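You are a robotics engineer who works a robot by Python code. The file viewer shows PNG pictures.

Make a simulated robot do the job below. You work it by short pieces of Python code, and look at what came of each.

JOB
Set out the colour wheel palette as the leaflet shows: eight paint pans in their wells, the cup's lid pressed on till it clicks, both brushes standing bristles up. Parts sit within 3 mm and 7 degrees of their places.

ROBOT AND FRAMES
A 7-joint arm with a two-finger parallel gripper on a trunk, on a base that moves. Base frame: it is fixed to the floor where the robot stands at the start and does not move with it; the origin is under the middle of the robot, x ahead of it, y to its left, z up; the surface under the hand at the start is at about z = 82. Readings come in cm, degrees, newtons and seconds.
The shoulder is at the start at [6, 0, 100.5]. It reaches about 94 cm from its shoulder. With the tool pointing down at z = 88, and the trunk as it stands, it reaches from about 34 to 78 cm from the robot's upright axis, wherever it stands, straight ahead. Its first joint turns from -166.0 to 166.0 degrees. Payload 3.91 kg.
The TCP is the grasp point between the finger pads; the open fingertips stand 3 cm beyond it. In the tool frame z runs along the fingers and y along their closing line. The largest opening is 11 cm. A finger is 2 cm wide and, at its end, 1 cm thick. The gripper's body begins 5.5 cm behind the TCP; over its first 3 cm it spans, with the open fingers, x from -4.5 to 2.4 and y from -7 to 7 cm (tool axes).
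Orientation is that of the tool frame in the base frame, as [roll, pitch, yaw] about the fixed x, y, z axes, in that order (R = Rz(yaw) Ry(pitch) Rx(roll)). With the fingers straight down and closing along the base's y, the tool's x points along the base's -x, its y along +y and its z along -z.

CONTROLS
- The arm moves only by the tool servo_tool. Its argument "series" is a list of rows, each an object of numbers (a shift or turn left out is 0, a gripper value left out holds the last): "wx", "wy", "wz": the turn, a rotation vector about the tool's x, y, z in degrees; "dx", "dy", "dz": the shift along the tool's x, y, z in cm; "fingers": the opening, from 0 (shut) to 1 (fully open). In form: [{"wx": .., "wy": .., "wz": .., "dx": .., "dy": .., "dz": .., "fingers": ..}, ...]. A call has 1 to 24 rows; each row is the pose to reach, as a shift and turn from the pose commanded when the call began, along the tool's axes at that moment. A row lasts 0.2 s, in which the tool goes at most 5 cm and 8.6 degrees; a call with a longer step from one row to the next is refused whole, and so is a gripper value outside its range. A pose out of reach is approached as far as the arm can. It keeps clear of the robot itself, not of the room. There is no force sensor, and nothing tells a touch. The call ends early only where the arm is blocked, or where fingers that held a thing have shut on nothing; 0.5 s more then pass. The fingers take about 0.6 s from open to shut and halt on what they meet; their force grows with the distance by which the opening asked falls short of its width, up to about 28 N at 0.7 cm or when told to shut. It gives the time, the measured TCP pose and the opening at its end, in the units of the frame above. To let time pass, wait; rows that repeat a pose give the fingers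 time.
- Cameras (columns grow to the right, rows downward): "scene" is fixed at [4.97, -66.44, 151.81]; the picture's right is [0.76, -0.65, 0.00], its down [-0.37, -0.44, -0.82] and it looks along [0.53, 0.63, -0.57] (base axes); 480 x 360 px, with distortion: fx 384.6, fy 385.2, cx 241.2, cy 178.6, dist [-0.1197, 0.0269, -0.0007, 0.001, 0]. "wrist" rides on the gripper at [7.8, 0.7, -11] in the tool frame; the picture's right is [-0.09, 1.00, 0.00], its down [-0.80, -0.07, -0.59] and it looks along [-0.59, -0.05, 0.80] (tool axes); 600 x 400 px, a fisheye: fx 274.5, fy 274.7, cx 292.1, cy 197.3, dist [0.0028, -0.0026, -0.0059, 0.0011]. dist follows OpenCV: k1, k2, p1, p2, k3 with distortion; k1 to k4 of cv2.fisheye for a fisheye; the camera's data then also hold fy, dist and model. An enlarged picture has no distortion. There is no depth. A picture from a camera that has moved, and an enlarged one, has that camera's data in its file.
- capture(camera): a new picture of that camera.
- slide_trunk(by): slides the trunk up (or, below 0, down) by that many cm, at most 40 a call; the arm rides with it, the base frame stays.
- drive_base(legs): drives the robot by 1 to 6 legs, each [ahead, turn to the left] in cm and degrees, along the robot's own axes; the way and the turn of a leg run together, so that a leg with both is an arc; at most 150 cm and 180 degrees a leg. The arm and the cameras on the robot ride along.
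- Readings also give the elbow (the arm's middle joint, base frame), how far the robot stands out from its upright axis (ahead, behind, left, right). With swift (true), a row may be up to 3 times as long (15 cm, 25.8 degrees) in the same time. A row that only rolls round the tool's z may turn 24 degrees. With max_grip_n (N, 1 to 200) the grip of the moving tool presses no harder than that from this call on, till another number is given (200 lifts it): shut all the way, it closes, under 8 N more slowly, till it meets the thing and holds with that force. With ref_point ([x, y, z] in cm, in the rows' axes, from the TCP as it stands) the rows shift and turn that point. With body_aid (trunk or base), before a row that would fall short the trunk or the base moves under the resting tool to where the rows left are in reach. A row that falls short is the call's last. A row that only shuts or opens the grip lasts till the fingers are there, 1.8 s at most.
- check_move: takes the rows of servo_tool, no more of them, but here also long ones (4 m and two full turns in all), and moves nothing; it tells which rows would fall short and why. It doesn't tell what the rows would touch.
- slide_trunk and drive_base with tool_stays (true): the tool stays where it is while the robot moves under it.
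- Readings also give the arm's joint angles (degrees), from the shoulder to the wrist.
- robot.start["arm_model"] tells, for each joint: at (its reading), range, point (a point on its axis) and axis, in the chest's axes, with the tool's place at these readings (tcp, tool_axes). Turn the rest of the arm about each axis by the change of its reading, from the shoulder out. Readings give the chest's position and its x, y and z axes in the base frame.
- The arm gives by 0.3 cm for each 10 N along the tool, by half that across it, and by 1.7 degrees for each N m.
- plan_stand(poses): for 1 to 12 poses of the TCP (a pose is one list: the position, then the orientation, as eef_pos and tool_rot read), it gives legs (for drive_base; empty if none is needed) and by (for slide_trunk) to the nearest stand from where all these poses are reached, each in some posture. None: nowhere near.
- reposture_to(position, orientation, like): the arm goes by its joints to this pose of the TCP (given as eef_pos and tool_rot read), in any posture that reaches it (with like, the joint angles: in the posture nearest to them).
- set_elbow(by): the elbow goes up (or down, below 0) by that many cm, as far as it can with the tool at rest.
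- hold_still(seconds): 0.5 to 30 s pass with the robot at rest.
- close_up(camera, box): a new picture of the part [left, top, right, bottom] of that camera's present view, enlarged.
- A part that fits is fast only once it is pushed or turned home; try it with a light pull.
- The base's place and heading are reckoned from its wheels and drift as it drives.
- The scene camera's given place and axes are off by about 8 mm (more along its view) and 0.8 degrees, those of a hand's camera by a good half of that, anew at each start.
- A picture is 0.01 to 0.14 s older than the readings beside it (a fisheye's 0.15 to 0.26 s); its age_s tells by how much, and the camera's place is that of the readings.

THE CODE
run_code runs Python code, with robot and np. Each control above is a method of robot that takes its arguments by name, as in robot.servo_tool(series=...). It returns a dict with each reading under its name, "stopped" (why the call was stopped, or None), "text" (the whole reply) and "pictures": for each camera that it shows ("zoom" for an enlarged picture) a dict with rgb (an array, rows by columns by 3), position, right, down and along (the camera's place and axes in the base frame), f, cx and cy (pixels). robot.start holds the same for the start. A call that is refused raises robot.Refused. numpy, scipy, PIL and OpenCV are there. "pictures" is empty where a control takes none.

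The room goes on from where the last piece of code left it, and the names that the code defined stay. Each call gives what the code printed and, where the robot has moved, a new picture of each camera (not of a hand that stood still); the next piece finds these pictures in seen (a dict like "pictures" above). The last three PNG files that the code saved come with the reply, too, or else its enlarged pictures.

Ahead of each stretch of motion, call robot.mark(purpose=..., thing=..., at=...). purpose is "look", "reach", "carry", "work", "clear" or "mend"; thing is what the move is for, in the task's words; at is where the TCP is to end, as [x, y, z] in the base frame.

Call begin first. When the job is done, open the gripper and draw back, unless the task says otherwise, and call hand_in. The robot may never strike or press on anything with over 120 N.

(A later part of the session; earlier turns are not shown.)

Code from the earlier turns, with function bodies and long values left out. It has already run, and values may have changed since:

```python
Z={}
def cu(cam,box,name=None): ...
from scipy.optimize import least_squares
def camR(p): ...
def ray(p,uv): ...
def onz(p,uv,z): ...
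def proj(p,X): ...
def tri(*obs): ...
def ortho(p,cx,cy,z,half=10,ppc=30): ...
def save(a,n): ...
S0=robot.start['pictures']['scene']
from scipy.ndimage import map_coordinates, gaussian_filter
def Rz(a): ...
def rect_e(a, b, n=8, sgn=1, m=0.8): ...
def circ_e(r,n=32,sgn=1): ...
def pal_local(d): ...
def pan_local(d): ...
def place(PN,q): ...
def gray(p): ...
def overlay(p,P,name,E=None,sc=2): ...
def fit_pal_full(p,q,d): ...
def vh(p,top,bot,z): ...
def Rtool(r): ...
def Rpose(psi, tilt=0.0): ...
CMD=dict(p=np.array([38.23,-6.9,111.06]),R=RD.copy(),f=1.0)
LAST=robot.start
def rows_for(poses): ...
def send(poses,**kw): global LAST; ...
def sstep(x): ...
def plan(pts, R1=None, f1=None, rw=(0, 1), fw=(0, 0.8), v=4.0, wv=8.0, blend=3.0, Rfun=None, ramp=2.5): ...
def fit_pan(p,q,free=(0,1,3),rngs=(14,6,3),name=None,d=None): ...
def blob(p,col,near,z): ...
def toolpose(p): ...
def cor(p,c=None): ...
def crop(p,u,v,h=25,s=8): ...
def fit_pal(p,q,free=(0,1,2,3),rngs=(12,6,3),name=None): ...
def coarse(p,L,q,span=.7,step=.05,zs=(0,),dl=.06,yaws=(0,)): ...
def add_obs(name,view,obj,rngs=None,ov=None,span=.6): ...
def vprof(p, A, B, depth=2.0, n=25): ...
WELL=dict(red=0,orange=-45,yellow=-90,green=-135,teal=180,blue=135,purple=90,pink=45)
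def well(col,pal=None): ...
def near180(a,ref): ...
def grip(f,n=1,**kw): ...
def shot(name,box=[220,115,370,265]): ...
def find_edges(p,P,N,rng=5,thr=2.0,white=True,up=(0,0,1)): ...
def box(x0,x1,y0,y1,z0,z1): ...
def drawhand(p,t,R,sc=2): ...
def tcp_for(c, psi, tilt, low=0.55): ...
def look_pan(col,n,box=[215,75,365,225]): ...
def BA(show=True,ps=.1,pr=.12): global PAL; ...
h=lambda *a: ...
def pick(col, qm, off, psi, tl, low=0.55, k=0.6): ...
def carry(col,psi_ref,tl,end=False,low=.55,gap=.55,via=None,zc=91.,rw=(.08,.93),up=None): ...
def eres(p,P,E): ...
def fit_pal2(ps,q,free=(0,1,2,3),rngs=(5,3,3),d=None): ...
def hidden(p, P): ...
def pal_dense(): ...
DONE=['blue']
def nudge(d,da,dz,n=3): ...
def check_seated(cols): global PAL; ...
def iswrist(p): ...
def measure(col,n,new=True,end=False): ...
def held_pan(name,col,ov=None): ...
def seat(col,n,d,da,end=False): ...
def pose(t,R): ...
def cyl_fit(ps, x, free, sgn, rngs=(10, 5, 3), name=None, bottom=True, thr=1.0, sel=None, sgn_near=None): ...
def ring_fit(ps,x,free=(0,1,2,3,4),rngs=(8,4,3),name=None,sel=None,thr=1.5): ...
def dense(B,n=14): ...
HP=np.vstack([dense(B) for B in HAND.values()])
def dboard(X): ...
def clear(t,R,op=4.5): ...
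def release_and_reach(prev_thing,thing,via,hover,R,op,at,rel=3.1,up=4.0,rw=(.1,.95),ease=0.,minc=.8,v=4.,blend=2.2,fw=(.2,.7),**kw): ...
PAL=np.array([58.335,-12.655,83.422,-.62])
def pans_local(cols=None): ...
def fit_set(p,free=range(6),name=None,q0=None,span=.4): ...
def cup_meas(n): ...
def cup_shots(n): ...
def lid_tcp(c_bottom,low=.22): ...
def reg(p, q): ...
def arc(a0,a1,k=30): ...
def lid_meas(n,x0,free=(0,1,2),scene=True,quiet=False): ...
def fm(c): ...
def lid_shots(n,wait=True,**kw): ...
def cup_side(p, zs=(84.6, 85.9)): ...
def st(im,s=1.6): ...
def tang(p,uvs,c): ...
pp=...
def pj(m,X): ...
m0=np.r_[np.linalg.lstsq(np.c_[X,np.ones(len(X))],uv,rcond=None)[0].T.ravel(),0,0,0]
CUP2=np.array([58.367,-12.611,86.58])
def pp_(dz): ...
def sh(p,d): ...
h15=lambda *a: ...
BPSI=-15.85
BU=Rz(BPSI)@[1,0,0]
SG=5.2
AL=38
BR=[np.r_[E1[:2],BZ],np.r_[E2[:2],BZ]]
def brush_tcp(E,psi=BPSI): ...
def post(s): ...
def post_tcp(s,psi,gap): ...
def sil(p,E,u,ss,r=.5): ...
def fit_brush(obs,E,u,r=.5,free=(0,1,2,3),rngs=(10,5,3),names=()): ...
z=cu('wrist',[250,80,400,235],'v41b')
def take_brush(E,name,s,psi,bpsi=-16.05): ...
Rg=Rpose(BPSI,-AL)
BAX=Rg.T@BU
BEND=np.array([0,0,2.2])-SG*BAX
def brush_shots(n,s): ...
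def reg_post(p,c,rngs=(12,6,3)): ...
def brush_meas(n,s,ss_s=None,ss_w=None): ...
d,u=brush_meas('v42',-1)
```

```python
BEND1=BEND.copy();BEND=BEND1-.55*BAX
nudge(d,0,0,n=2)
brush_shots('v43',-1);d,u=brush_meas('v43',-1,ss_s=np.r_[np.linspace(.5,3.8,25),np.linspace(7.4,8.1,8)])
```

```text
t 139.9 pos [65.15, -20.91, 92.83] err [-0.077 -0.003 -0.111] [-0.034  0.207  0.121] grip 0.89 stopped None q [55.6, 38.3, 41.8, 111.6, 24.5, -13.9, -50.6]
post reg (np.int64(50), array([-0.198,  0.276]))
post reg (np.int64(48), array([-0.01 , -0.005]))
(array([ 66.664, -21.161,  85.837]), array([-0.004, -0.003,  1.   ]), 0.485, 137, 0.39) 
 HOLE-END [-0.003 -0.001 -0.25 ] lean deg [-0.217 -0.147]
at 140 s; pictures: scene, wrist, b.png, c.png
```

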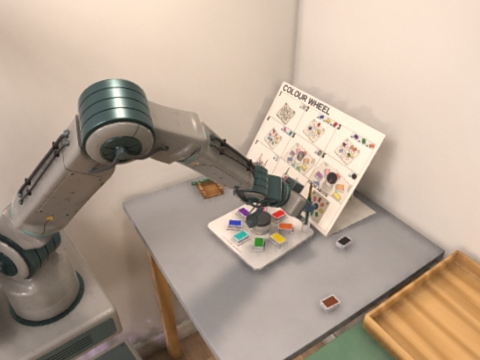

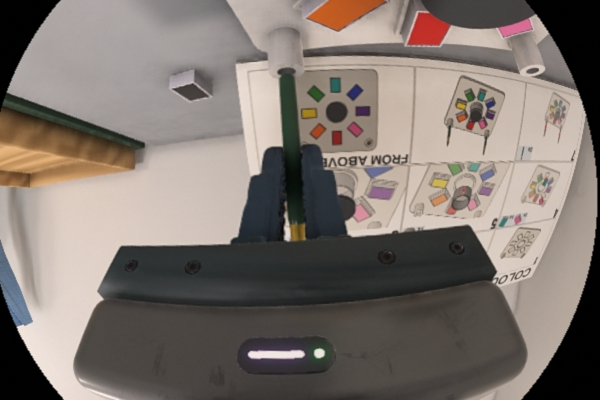

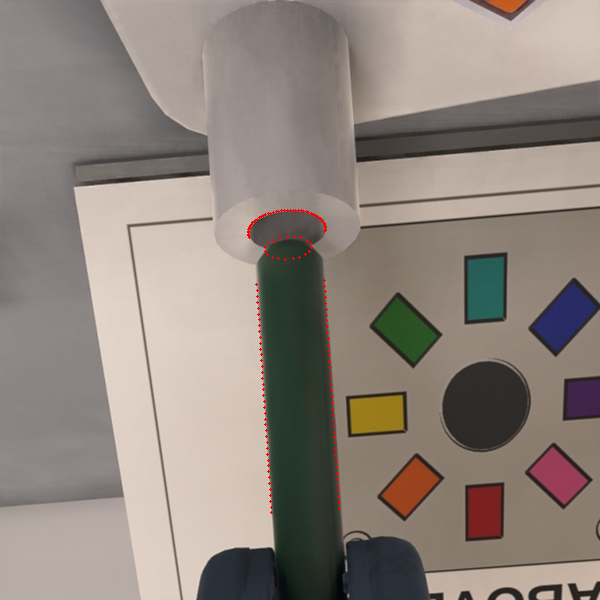

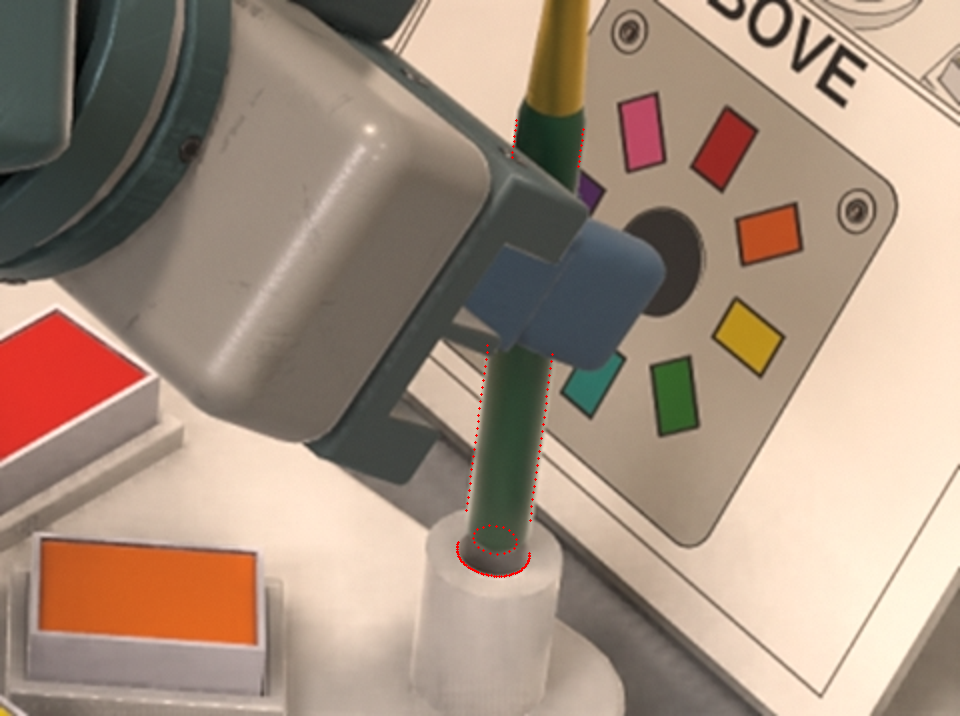

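```python
p=CMD['p'].copy()
robot.mark(purpose='carry',thing='first brush',at=(p-[0,0,2.92]).tolist())
send([(p-[0,0,k],CMD['R'],0) for k in(.15,.35,.6,.95,1.4,1.85,2.3,2.6,2.8,2.92)])
brush_shots('v44',-1)
for n in('v43','v44'):
    s=cor(Z[n+'s']);zs=np.arange(89,96,.01);uv=proj(s,np.c_[np.tile(post(-1)[:2],(len(zs),1)),zs]);col=map_coordinates(s['rgb'][...,0].astype(float)-s['rgb'][...,2],uv.T[::-1],order=1);print(n,'ferrule z',zs[np.gradient(col).argmax()])
```

```text
t 142.7 pos [65.23, -20.93, 90.0] err [ 0.003 -0.023 -0.021] [-0.061  0.008  0.121] grip 0.89 stopped None q [56.7, 43.0, 43.5, 112.0, 23.5, -17.8, -52.9]
v43 ferrule z 94.0800000000026
v44 ferrule z 91.17000000000111
at 143 s; pictures: scene, wrist, 355_zoom.png, 356_zoom.png, 357_zoom.png
```

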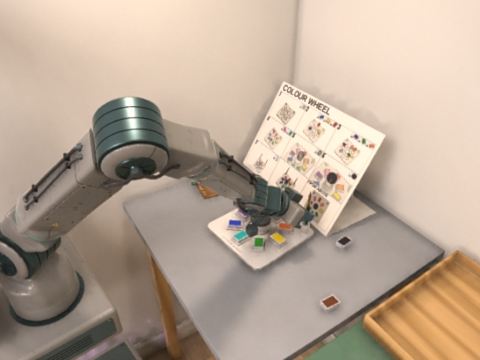

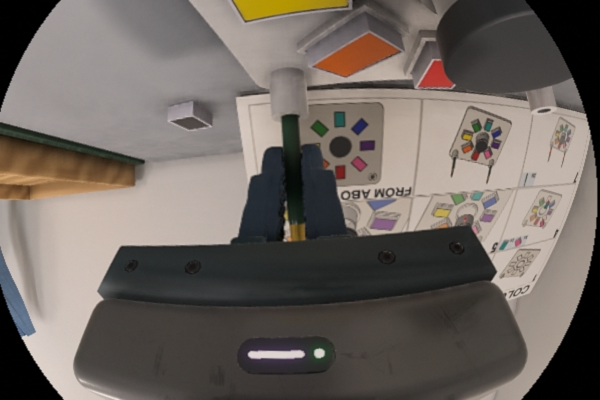

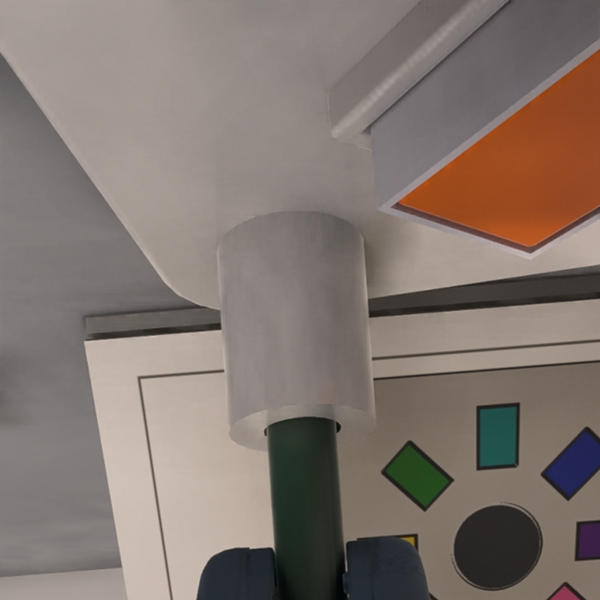

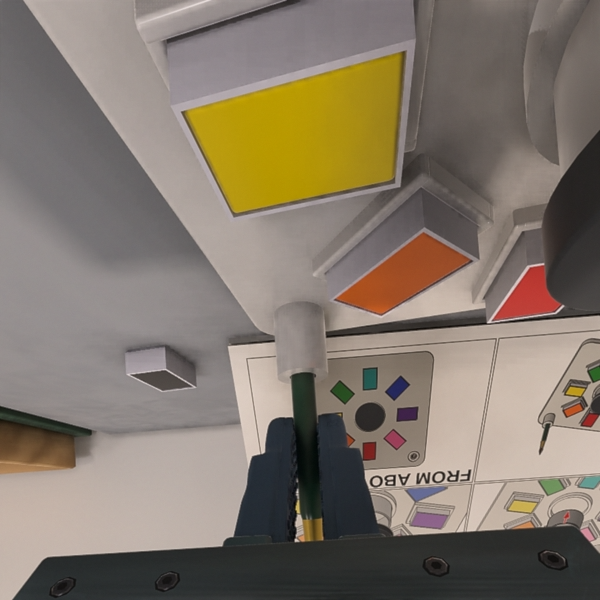

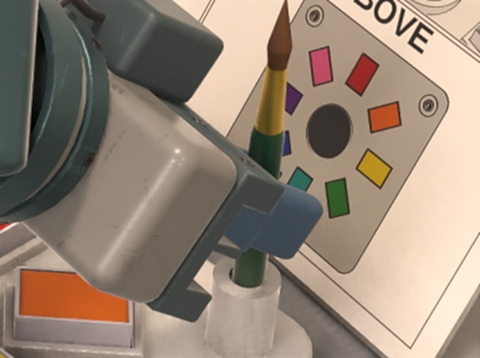

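```python
def near_parts(pl,posts=(-1,)):
    db=[];dl=[]
    for t,R,f in pl:
        op=f*11;X=np.vstack([HP]+[dense(box(-1,1,s*op/2,s*(op/2+1.3),-5.5,3)) for s in(1,-1)])@R.T+t
        db.append(min(np.hypot(np.linalg.norm(X[:,:2]-post(s)[:2],axis=1),np.maximum(0,X[:,2]-96.3)).min()-.5 for s in posts))
        dl.append(np.hypot(np.maximum(0,np.linalg.norm(X[:,:2]-CUP2[:2],axis=1)-2.75),np.maximum(0,X[:,2]-86.95)).min())
    return np.round(db,1),np.round(dl,1)
E=np.r_[BR[1][:2]+[.01,.04],83.86];g=brush_tcp(E,-16.05);U=-CMD['R'][:,2]*6.2
kw=dict(rw=(.14,.97),blend=2.6,v=3.5)
pl=[(a,b,2.6/11) for a,b,_ in plan([CMD['p']+U,g+[0,-.3,6.3],g+[0,0,3.]],Rpose(-16.05,-AL),ramp=3,**kw)];db,dl=near_parts(pl);print(db,dl);assert db.min()>.6 and dl.min()>1.5
release_and_reach('first brush','second brush',[g+[0,-.3,6.3]],g+[0,0,3.],Rpose(-16.05,-AL),2.6,g,rel=2.6,up=U,**kw)
robot.hold_still(seconds=.5)
z=cu('wrist',[220,80,370,235],'v45');s=cu('scene',[186,160,242,204],'v45s');print(toolpose(z)[0]-CMD['p'],LAST['elbow'])
r=fit_brush([(cor(z),np.linspace(.4,7.8,40)),(cor(s),np.linspace(.4,3.6,20))],E,BU,r=.485,names=('b.png','c.png'));print(r,np.degrees(np.arctan2(r[1][1],r[1][0])),E)
save(cu('scene',[225,175,335,258])['rgb'],'a.png')
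```

```text
[ 0.7  0.8  2.2  3.3  5.1  7.4  9.5 10.7 11.7 12.8 14.1 15.6 17.2 18.9 21.  23.5 25.7 26.  26.1] [ 4.9  5.8  5.6  4.4  3.8  3.4  3.1  3.1  3.9  5.3  6.9  8.6 10.5 12.7 14.7 16.7 18.  17.8 17.7]
rows 19 min clear [2.814 5.878]
t 143.8 pos [65.23, -20.94, 89.98] err [ 0.003 -0.033 -0.041] [-0.061  0.009  0.021] grip 2.59 stopped None q [56.8, 43.0, 43.5, 112.0, 23.5, -17.8, -52.9]
t 148.7 pos [61.29, 13.02, 88.49] err [-0.039 -0.092 -0.104] [ 0.028  0.096 -0.05 ] grip 2.59 stopped None q [-20.9, 63.2, -30.0, 55.0, 35.6, 105.5, 10.3]
[-0.077 -0.069  0.007] [39.68, 10.67, 114.54]
(array([55.012, 14.86 , 83.891]), array([ 0.96 , -0.279, -0.005]), 0.485, 107, 0.25) -16.172061731429878 [55.031 14.924 83.86 ]
at 149 s; pictures: scene, wrist, b.png, c.png, a.png
```

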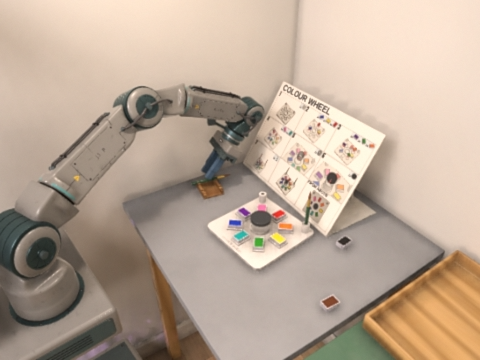

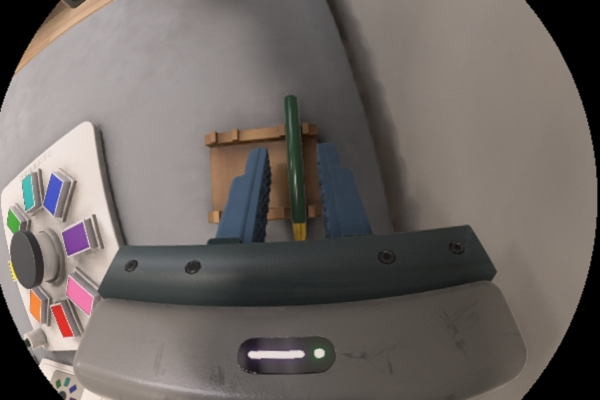

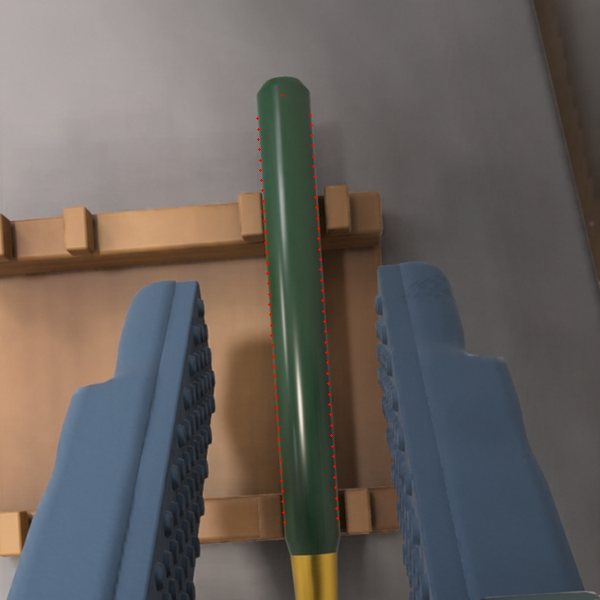

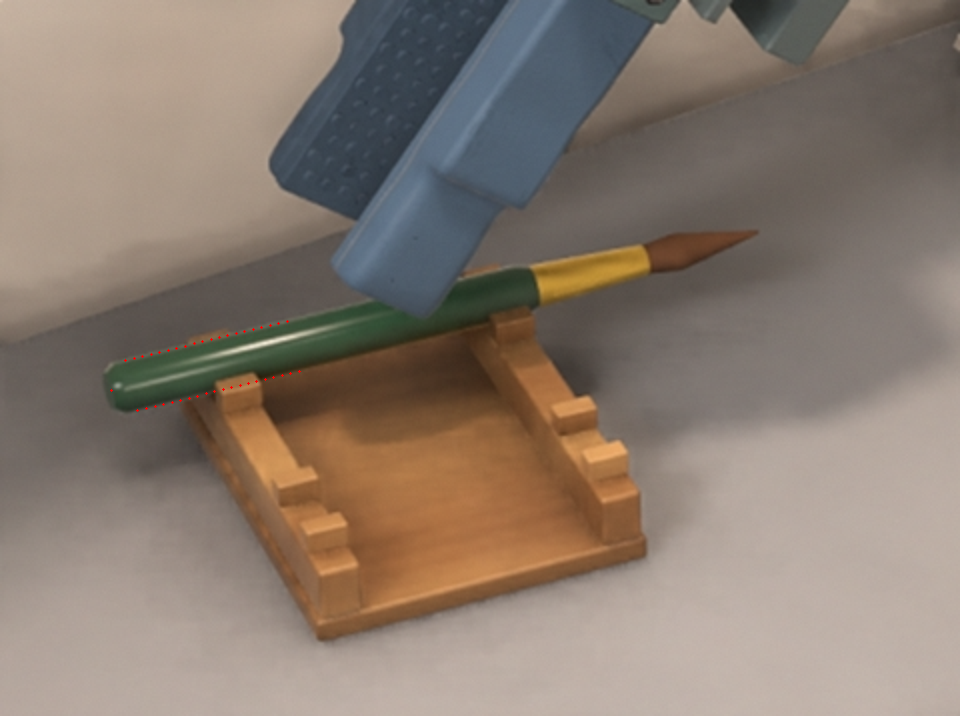

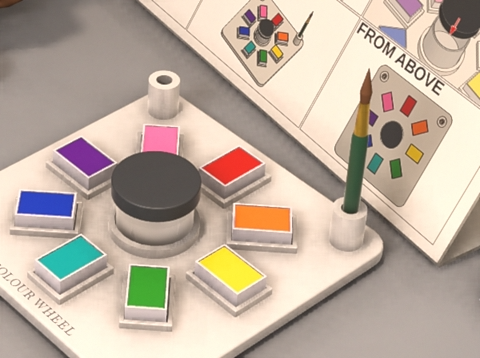

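```python
bpsi=-16.1;psi=10;g=brush_tcp(np.r_[E[:2],83.88],bpsi)
robot.mark(purpose='reach',thing='second brush',at=g.tolist())
send(plan([g],Rpose(bpsi,-AL),v=1.5));r=grip(0,max_grip_n=18);assert .6<r['grip_width']<1.2
hh=post_tcp(1,psi,1.05)+Rz(psi)@[.2,0,0]
pl=plan([g+[0,-.3,7.5],hh+[-.6,0,3.0],hh],Rpose(psi,90-AL),Rfun=lambda u:Rpose(bpsi+(psi-bpsi)*(1-(1-u)**2),-AL+90*u),rw=(.08,.88),blend=3.5,ramp=3,v=3.2,wv=6.5)
ends=np.array([a+b@BEND for a,b,_ in pl]);cl=np.array([clear(a,b,1) for a,b,_ in pl]).min(0);db,dl=near_parts(pl+[(hh-[0,0,3.3],pl[-1][1],.25)]);print(len(pl),cl,db.min(),dl.min(),'end z',ends[:,2].round(1))
assert cl.min()>1.5 and db.min()>2 and dl.min()>1.5
tx=robot.check_move(series=rows_for(pl[::-1][::2][::-1]))['text'];assert tx.startswith('every'),tx
robot.mark(purpose='carry',thing='second brush',at=(hh-[0,0,3.15]).tolist())
send(pl);print(LAST['elbow'])
brush_shots('v46',1);d,u=brush_meas('v46',1,ss_s=np.r_[np.linspace(.5,3.8,25),np.linspace(7.4,8.1,8)])
```

```text
t 150.3 pos [61.32, 13.05, 85.53] err [-0.008 -0.056 -0.084] [ 0.028  0.096 -0.   ] grip 2.59 stopped None q [-20.6, 65.4, -29.2, 55.2, 35.8, 103.1, 9.8]
t 151.3 pos [61.31, 13.03, 85.52] err [-0.018 -0.076 -0.094] [ 0.028  0.096 -0.   ] grip 0.88 stopped None q [-20.6, 65.4, -29.2, 55.2, 35.8, 103.1, 9.8]
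20 [2.842 5.452] 10.5 4.4 end z [84.4 86.  88.  88.9 89.3 89.2 89.  88.6 88.2 87.9 87.7 87.6 87.5 87.6 87.8 88.1 88.5 88.1 86.6 86.1]
t 156.2 pos [65.22, -4.72, 93.15] err [-0.112 -0.124 -0.041] [-0.104 -0.12  -0.058] grip 0.88 stopped None q [53.4, 41.5, 56.1, 117.8, 33.6, -17.4, -67.7]
[24.29, -19.72, 127.32]
post reg None
Traceback (most recent call last):
  File "code82", line 12, in <module>
    brush_shots('v46',1);d,u=brush_meas('v46',1,ss_s=np.r_[np.linspace(.5,3.8,25),np.linspace(7.4,8.1,8)])
                             ~~~~~~~~~~^^^^^^^^^^^^^^^^^^^^^^^^^^^^^^^^^^^^^^^^^^^^^^^^^^^^^^^^^^^^^^^^^^^
  File "code78", line 16, in brush_meas
    c=post(s);z,Pz=reg_post(cor(Z[n]),c);sc,Ps=reg_post(cor(Z[n+'s']),c,(4,3,2))
                   ~~~~~~~~^^^^^^^^^^^^^
  File "code78", line 14, in reg_post
    print('post reg',best);return sh(p,-(best[1][0]*a+best[1][1]*b)),c+.554*U
                                         ~~~~^^^
TypeError: 'NoneType' object is not subscriptable
at 157 s; pictures: scene, wrist, 372_zoom.png, 373_zoom.png, 374_zoom.png
```

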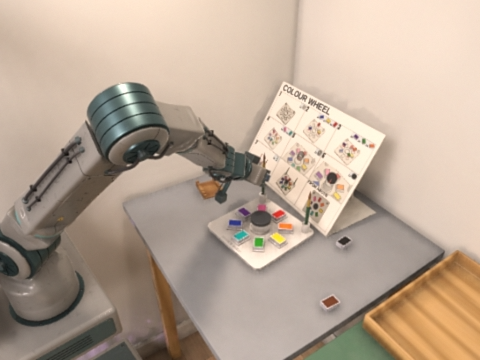

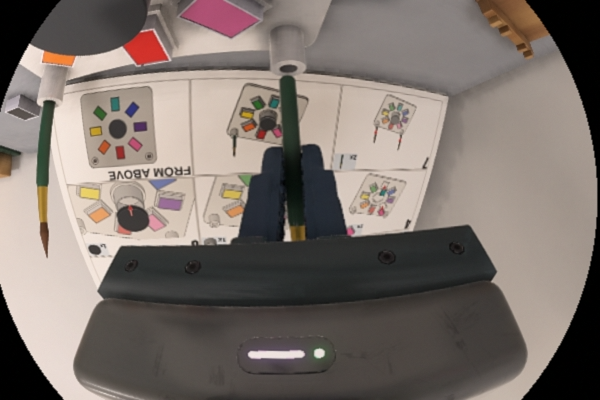

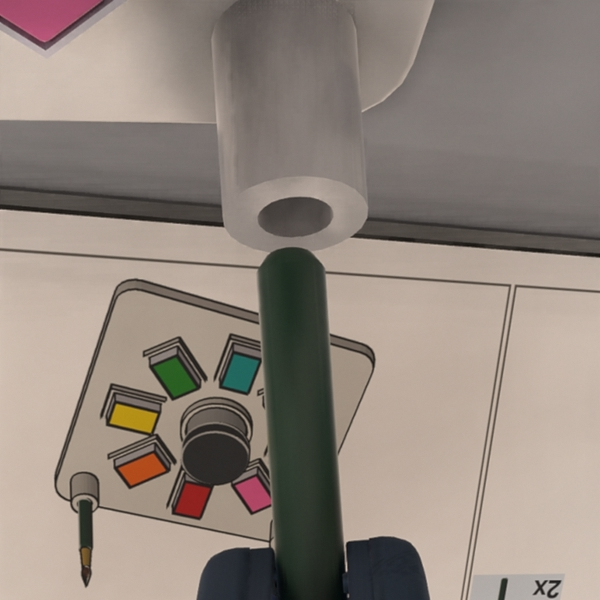

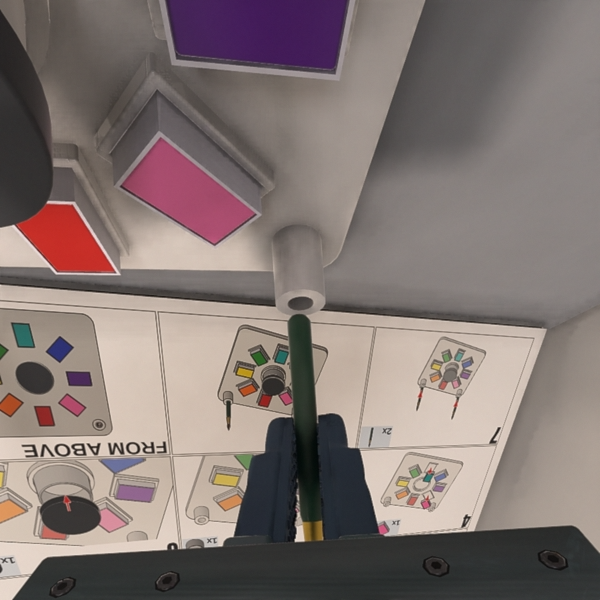

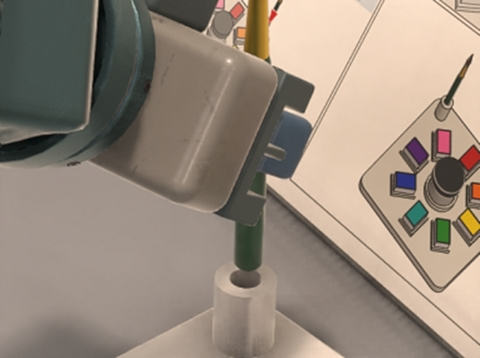

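```python
def reg_post(p,c,rngs=(12,6,3)):
    v=c-p['position'];v/=np.linalg.norm(v);a=np.cross(v,[0,0,1.]);a/=np.linalg.norm(a);b=np.cross(a,v);az=np.degrees(np.arctan2(v[1],v[0]))
    U=arc(az+70,az+290,50);best=None
    for x0_ in([0,0],[.15,0],[-.15,0],[0,.15],[0,-.15],[0,.3]):
        x=np.array(x0_,float)
        for rng in rngs:
            E=find_edges(p,c+x[0]*a+x[1]*b+.554*U,U,rng,1.5,white=False)
            if len(E[0])<5: break
            s=least_squares(lambda x:eres(p,c+x[0]*a+x[1]*b+.554*U,E),x,loss='cauchy',f_scale=max(.6,rng/6));x=s.x
        else:
            sc=(abs(s.fun)<.8).sum()
            if best is None or sc>best[0]: best=(sc,x)
    print('post reg',best,proj(p,c));return sh(p,-(best[1][0]*a+best[1][1]*b)),c+.554*U
print(proj(cor(Z['v46']),post(1)),post(1),PAL)
d,u=brush_meas('v46',1,ss_s=np.r_[np.linspace(.4,1.7,20),np.linspace(7.7,8.1,5)])
```

```text
[[288.296 186.532]] [66.843 -4.33  85.587] [ 58.335 -12.655  83.422  -0.62 ]
post reg (np.int64(50), array([-0.067,  0.394])) [[288.296 186.532]]
post reg (np.int64(45), array([ 0.01 , -0.012])) [[244.869 277.844]]
(array([66.841, -4.452, 86.087]), array([-0.062, -0.007,  0.998]), 0.485, 121, 0.36) 
 HOLE-END [ 0.002  0.123 -0.5  ] lean deg [-3.552 -0.399]
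at 157 s; pictures: b.png, c.png
```

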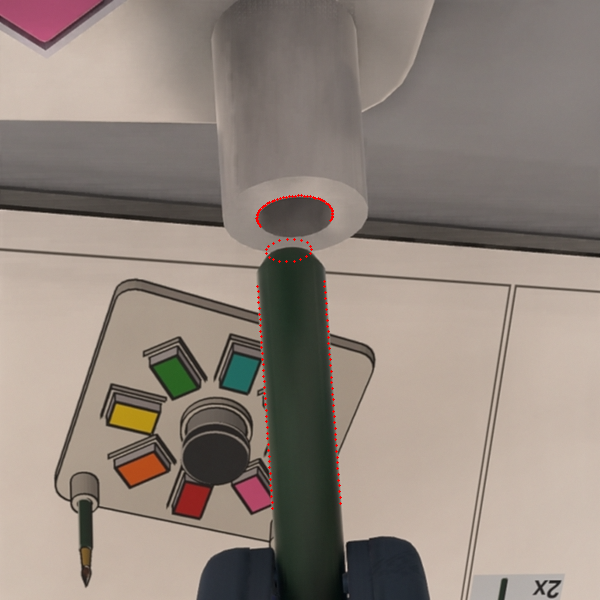

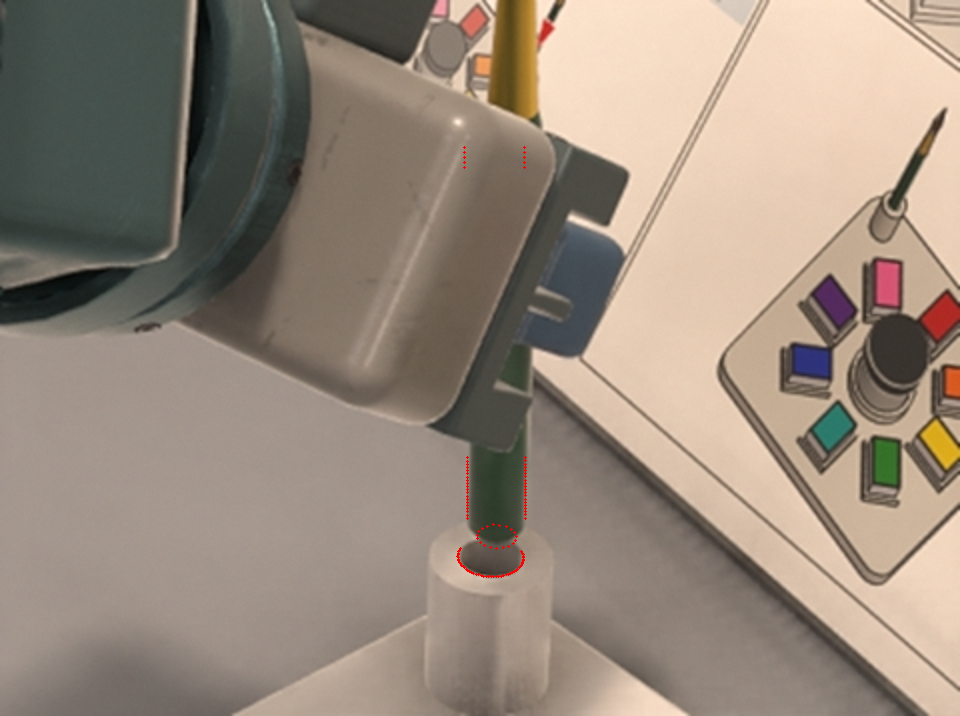

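```python
def brush_meas2(n,s):
    c=post(s);z,Pz=reg_post(cor(Z[n]),c);sc,Ps=reg_post(cor(Z[n+'s']),c,(4,3,2))
    E=CMD['p']+CMD['R']@BEND;u=CMD['R']@BAX;sw=np.linspace(.5,3.8,40);ss=np.linspace(.45,1.6,20)
    r=fit_brush([(z,sw),(sc,ss)],E,u,r=.485,free=(0,1,3),rngs=(8,5,3,2));E,u=r[:2]
    overlay(z,np.vstack([Pz,sil(z,E,u,sw,.485)[0],E+.33*arc(0,360,20)]),'b.png',None,1);overlay(sc,np.vstack([Ps,sil(sc,E,u,ss,.485)[0],E+.33*arc(0,360,20),E+np.outer(np.linspace(8.8,10,8),u)]),'c.png',None,2)
    print(r,'\n HOLE-END',c-E);return c-E
BEND=BEND1-.42*BAX
d=brush_meas2('v46',1);assert np.hypot(*d[:2])<.3
nudge(d,0,-.38,n=3)
brush_shots('v47',1);d=brush_meas2('v47',1)
```

```text
post reg (np.int64(50), array([-0.067,  0.394])) [[288.296 186.532]]
post reg (np.int64(45), array([ 0.01 , -0.012])) [[244.869 277.844]]
(array([66.822, -4.419, 86.217]), array([-0.   ,  0.009,  1.   ]), 0.485, 44, 0.38) 
 HOLE-END [ 0.02  0.09 -0.63]
t 157.5 pos [65.36, -4.63, 92.79] err [ 0.007 -0.124 -0.021] [-0.104 -0.12  -0.058] grip 0.88 stopped None q [53.0, 42.1, 55.9, 117.7, 33.3, -17.9, -67.7]
post reg (np.int64(50), array([-0.116,  0.23 ])) [[280.516 218.696]]
post reg (np.int64(43), array([ 0.011, -0.012])) [[244.869 277.844]]
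(array([66.881, -4.352, 85.837]), array([-0.   ,  0.004,  1.   ]), 0.485, 119, 0.35) 
 HOLE-END [-0.038  0.023 -0.25 ]
at 158 s; pictures: scene, wrist, b.png, c.png
```

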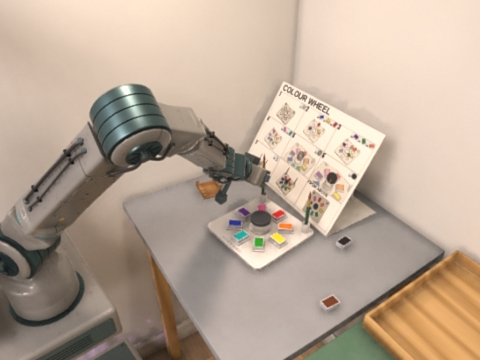

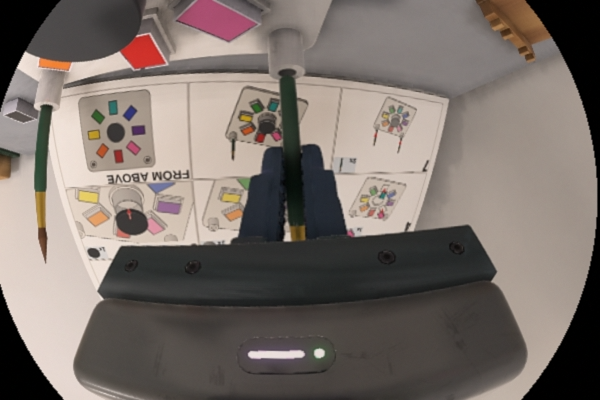

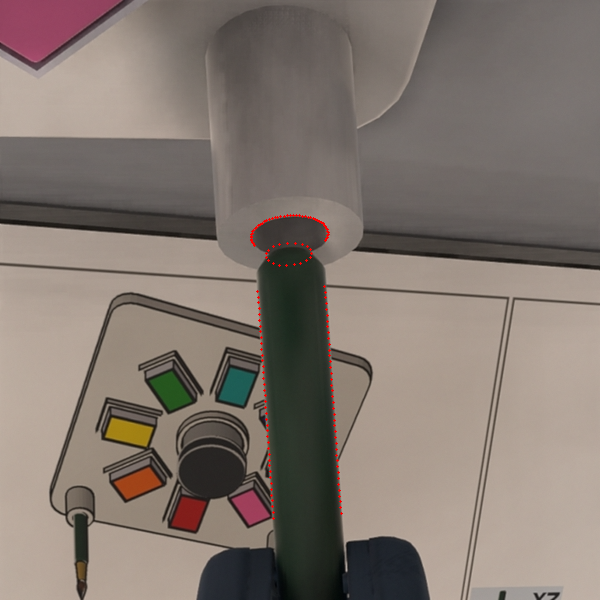

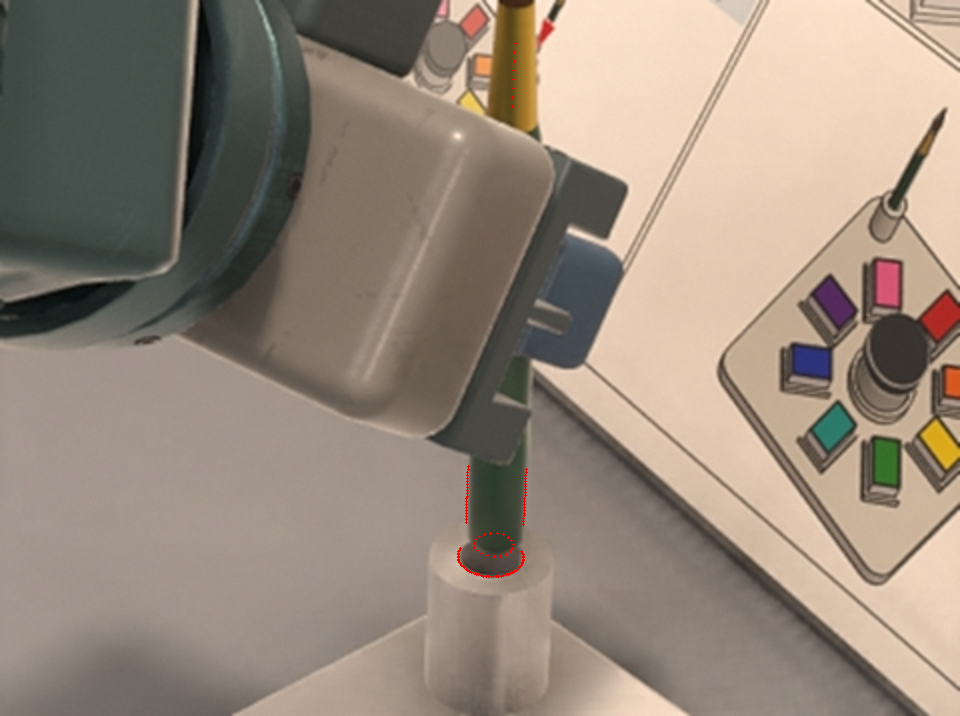

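```python
p=CMD['p']+np.r_[d[:2],0]
robot.mark(purpose='carry',thing='second brush',at=(p-[0,0,2.95]).tolist())
send([(p-[0,0,k],CMD['R'],0) for k in(.12,.33,.6,.95,1.4,1.85,2.3,2.6,2.82,2.95)])
brush_shots('v48',1)
```

```text
t 160.3 pos [65.44, -4.59, 89.76] err [ 0.125 -0.107 -0.101] [-0.104 -0.12  -0.058] grip 0.88 stopped None q [52.8, 46.9, 55.7, 118.2, 29.4, -21.7, -67.1]
at 161 s; pictures: scene, wrist, 384_zoom.png, 385_zoom.png, 386_zoom.png
```

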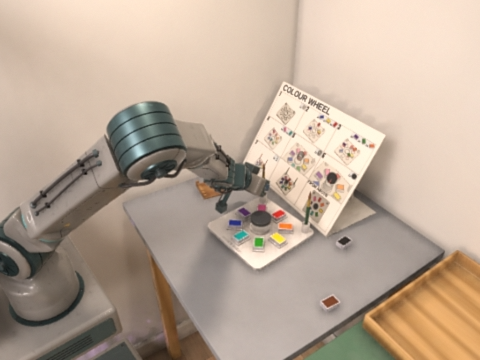

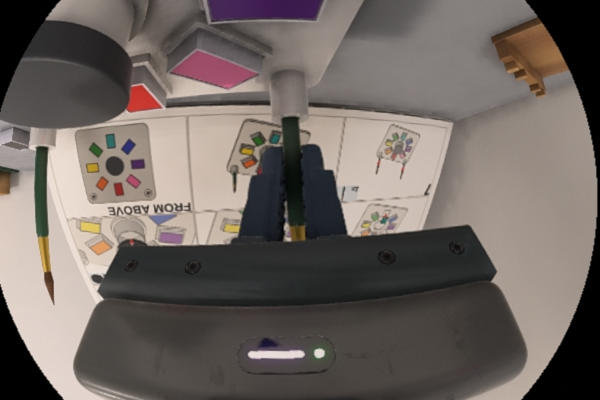

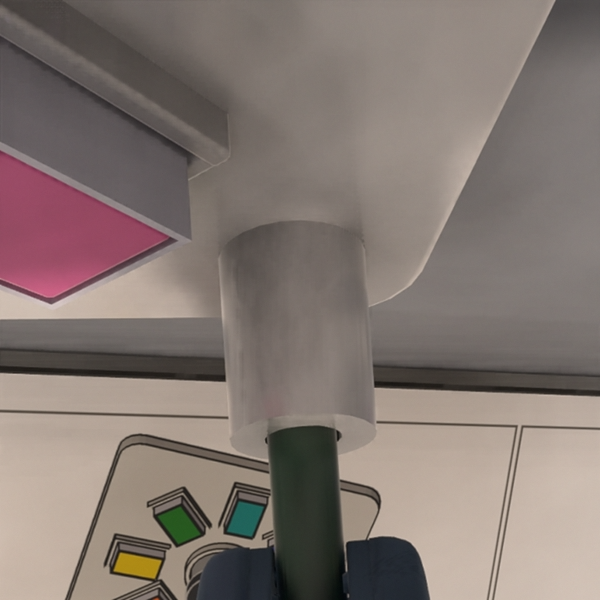

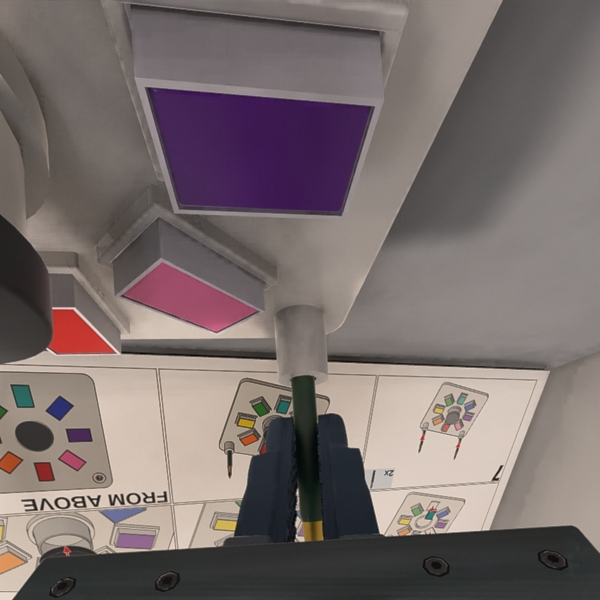

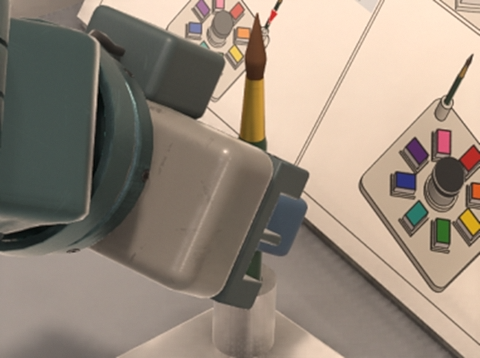

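```python
p=CMD['p'].copy();end=np.array([56.,-6.,104.])
mk=lambda:plan([p-CMD['R'][:,2]*7.5,end],Rpose(10,42),1.0,rw=(.25,1),fw=(.25,.95),blend=3.5,ramp=3,v=3.2)
tx=robot.check_move(series=rows_for(mk()))['text'];assert tx.startswith('every'),tx
robot.mark(purpose='clear',thing='second brush',at=end.tolist())
grip(2.6/11);pl=mk();print(near_parts(pl,(1,-1)));send(pl)
robot.hold_still(seconds=1)
check_seated(DONE)
s=cu('scene',[237,196,287,236],'lid_s2');print('lid',cyl_fit([cor(s)],[58.39,-12.65,86.92,2.74,1.07],(0,1),-1,rngs=(5,3)))
s=cu('scene',[205,155,345,265],'fin_s');w=cu('wrist',[140,0,400,150],'fin_w');save(st(s['rgb'],2),'b.png');save(st(w['rgb'],1.5),'c.png')
```

```text
t 161.4 pos [65.44, -4.6, 89.74] err [ 0.125 -0.117 -0.121] [-0.104 -0.12  -0.058] grip 2.61 stopped None q [52.8, 46.9, 55.7, 118.1, 29.4, -21.6, -67.1]
(array([ 0.7,  0.7,  1.8,  4.1,  5.9,  7.6,  9.5, 10.7, 11. ]), array([ 4.7,  5.6,  5.6,  5.8,  7.5, 10.1, 12.3, 13.7, 14.2]))
t 163.6 pos [56.14, -6.1, 103.85] err [ 0.14 -0.1  -0.15] [0.22  0.039 0.101] grip 10.99 stopped None q [52.2, 8.0, 42.0, 122.3, 38.4, 15.6, -56.4]
palette (array([ 58.332, -12.661,  83.422,  -0.589]), 218, 0.21) moved [-0.003 -0.006  0.     0.031]
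blue [ 0.007  0.062  0.    -0.04 ] (93, 0.13)
yellow [ 0.09   0.017  0.    -0.443] (96, 0.15)
red [ 0.116  0.092  0.    -0.027] (96, 0.1)
purple [ 0.088  0.072  0.    -0.253] (95, 0.07)
green [ 0.021  0.083  0.    -0.105] (96, 0.11)
orange [ 0.006  0.06   0.    -0.534] (96, 0.13)
pink [ 0.097  0.025  0.    -0.066] (67, 0.14)
teal [ 0.097  0.112  0.    -0.142] (95, 0.04)
lid (array([ 58.355, -12.694,  86.92 ,   2.74 ,   1.07 ]), 119, 0.29)
at 165 s; pictures: scene, wrist, a.png, b.png, c.png
```

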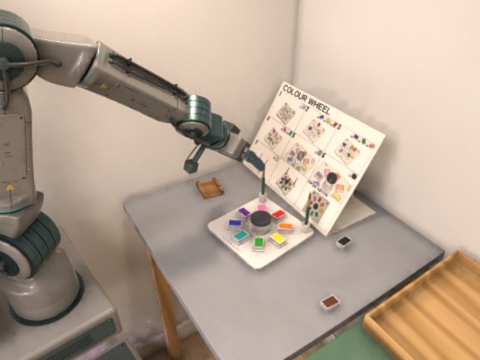

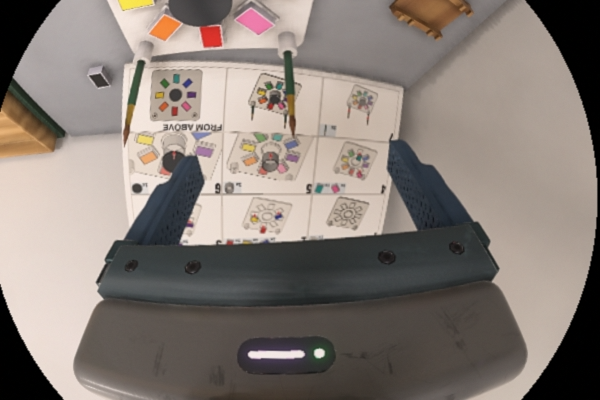

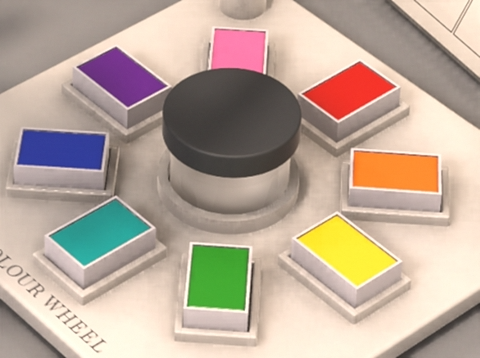

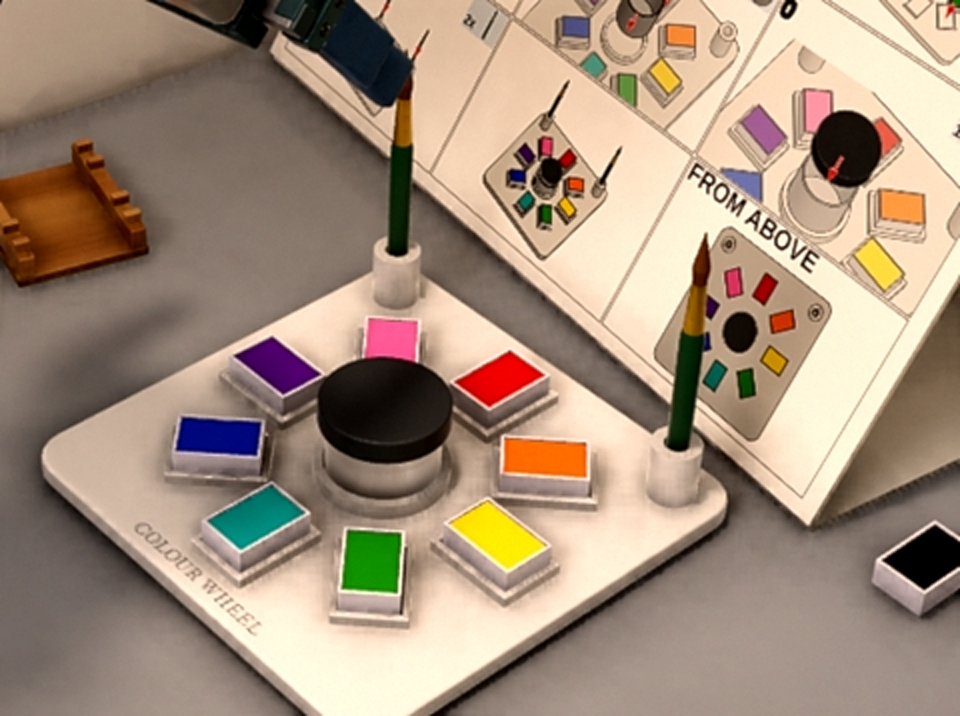

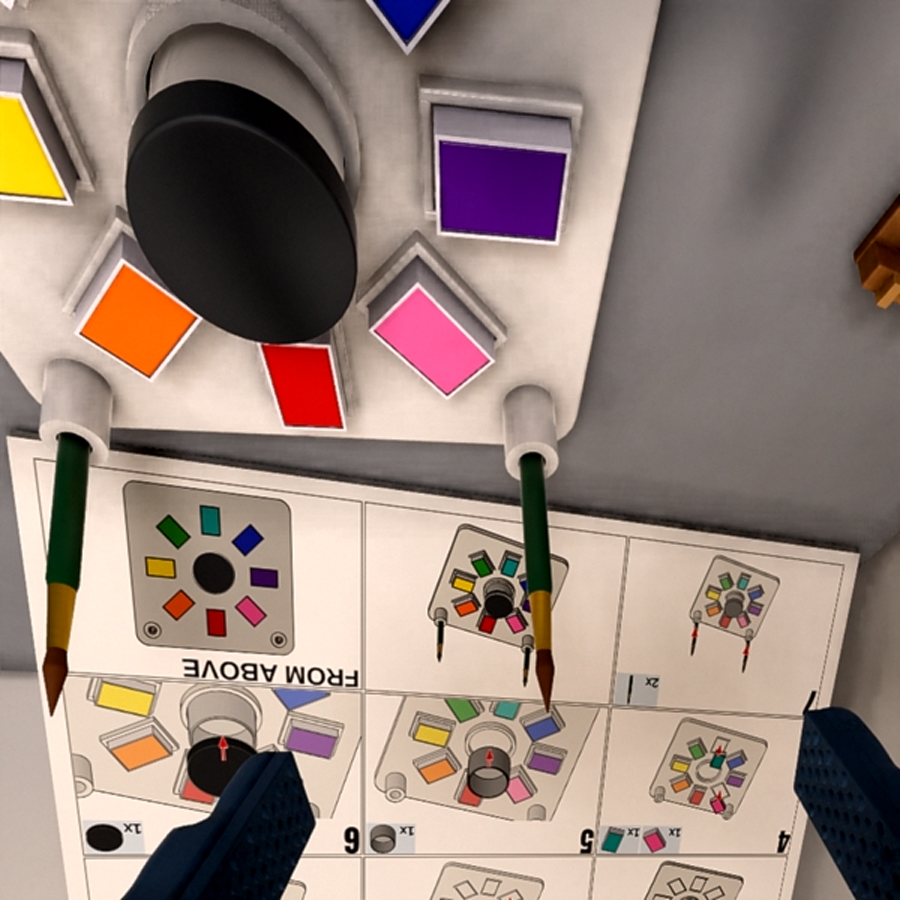

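```python
w_=cor(Z['fin_w']);rp=fit_set(w_);print(rp);w_,_=reg(w_,rp[0]);s_=cor(Z['fin_s'])
for nm,sd,a,b,ds in(('right tip',-1,(706,233),(52,716),0),('right ferrule',-1,(693,330),(62,588),4.71),('left ferrule',1,(403,141),(539,594),4.71),('left bristle foot',1,(405,97),(543,651),2.43)):
    X,e=tri((s_,h(*a)),(w_,h15(*b)));v=X-post(sd);print(nm,X,e,'end z',round(X[2]+ds-13.2,2),'lean',round(float(np.degrees(np.arctan2(np.hypot(*v[:2]),v[2]+1.3))),2))
print('palette floor',PAL[2]-.46)
Xl=np.array([Rz(WELL[c])@[6.71,0,.975] for c in pp]+[[8.42,8.42,2.165],[8.42,-8.42,2.165],[8.42,8.42,-.46],[8.42,-8.42,-.46],[0,0,-.46]])
uvl=np.array(list(pp.values())+[(490,68),(723,368),(469,107),(703,409),(468,377)],float)
m=least_squares(lambda m:(pj(m,Xl)-uvl).ravel(),m0).x;print([(PAL[2]+k,pj(m,np.array([[8.42,-8.42,k]]))[0].round()) for k in(11.7,12.7,13.7)],'leaflet tip (815,203)')
```

```text
(array([ 58.583, -12.666,  83.57 ,  -0.724,  -0.063,  -0.02 ]), 433, 0.14)
right tip [ 66.689 -21.174  96.181] [0.01, 0.01] end z 82.98 lean 0.15
right ferrule [ 66.677 -21.176  91.442] [0.01, 0.01] end z 82.95 lean 0.17
left ferrule [66.851 -4.386 91.44 ] [0.04, 0.04] end z 82.95 lean 0.46
left bristle foot [66.859 -4.386 93.761] [0.01, 0.01] end z 82.99 lean 0.35
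palette floor 82.962
[(np.float64(95.122), array([792., 222.])), (np.float64(96.122), array([800., 207.])), (np.float64(97.122), array([807., 192.]))] leaflet tip (815,203)
at 165 s; pictures: none, as the robot has not moved
```

Request:
hand_in()

```text
Handed in.
```

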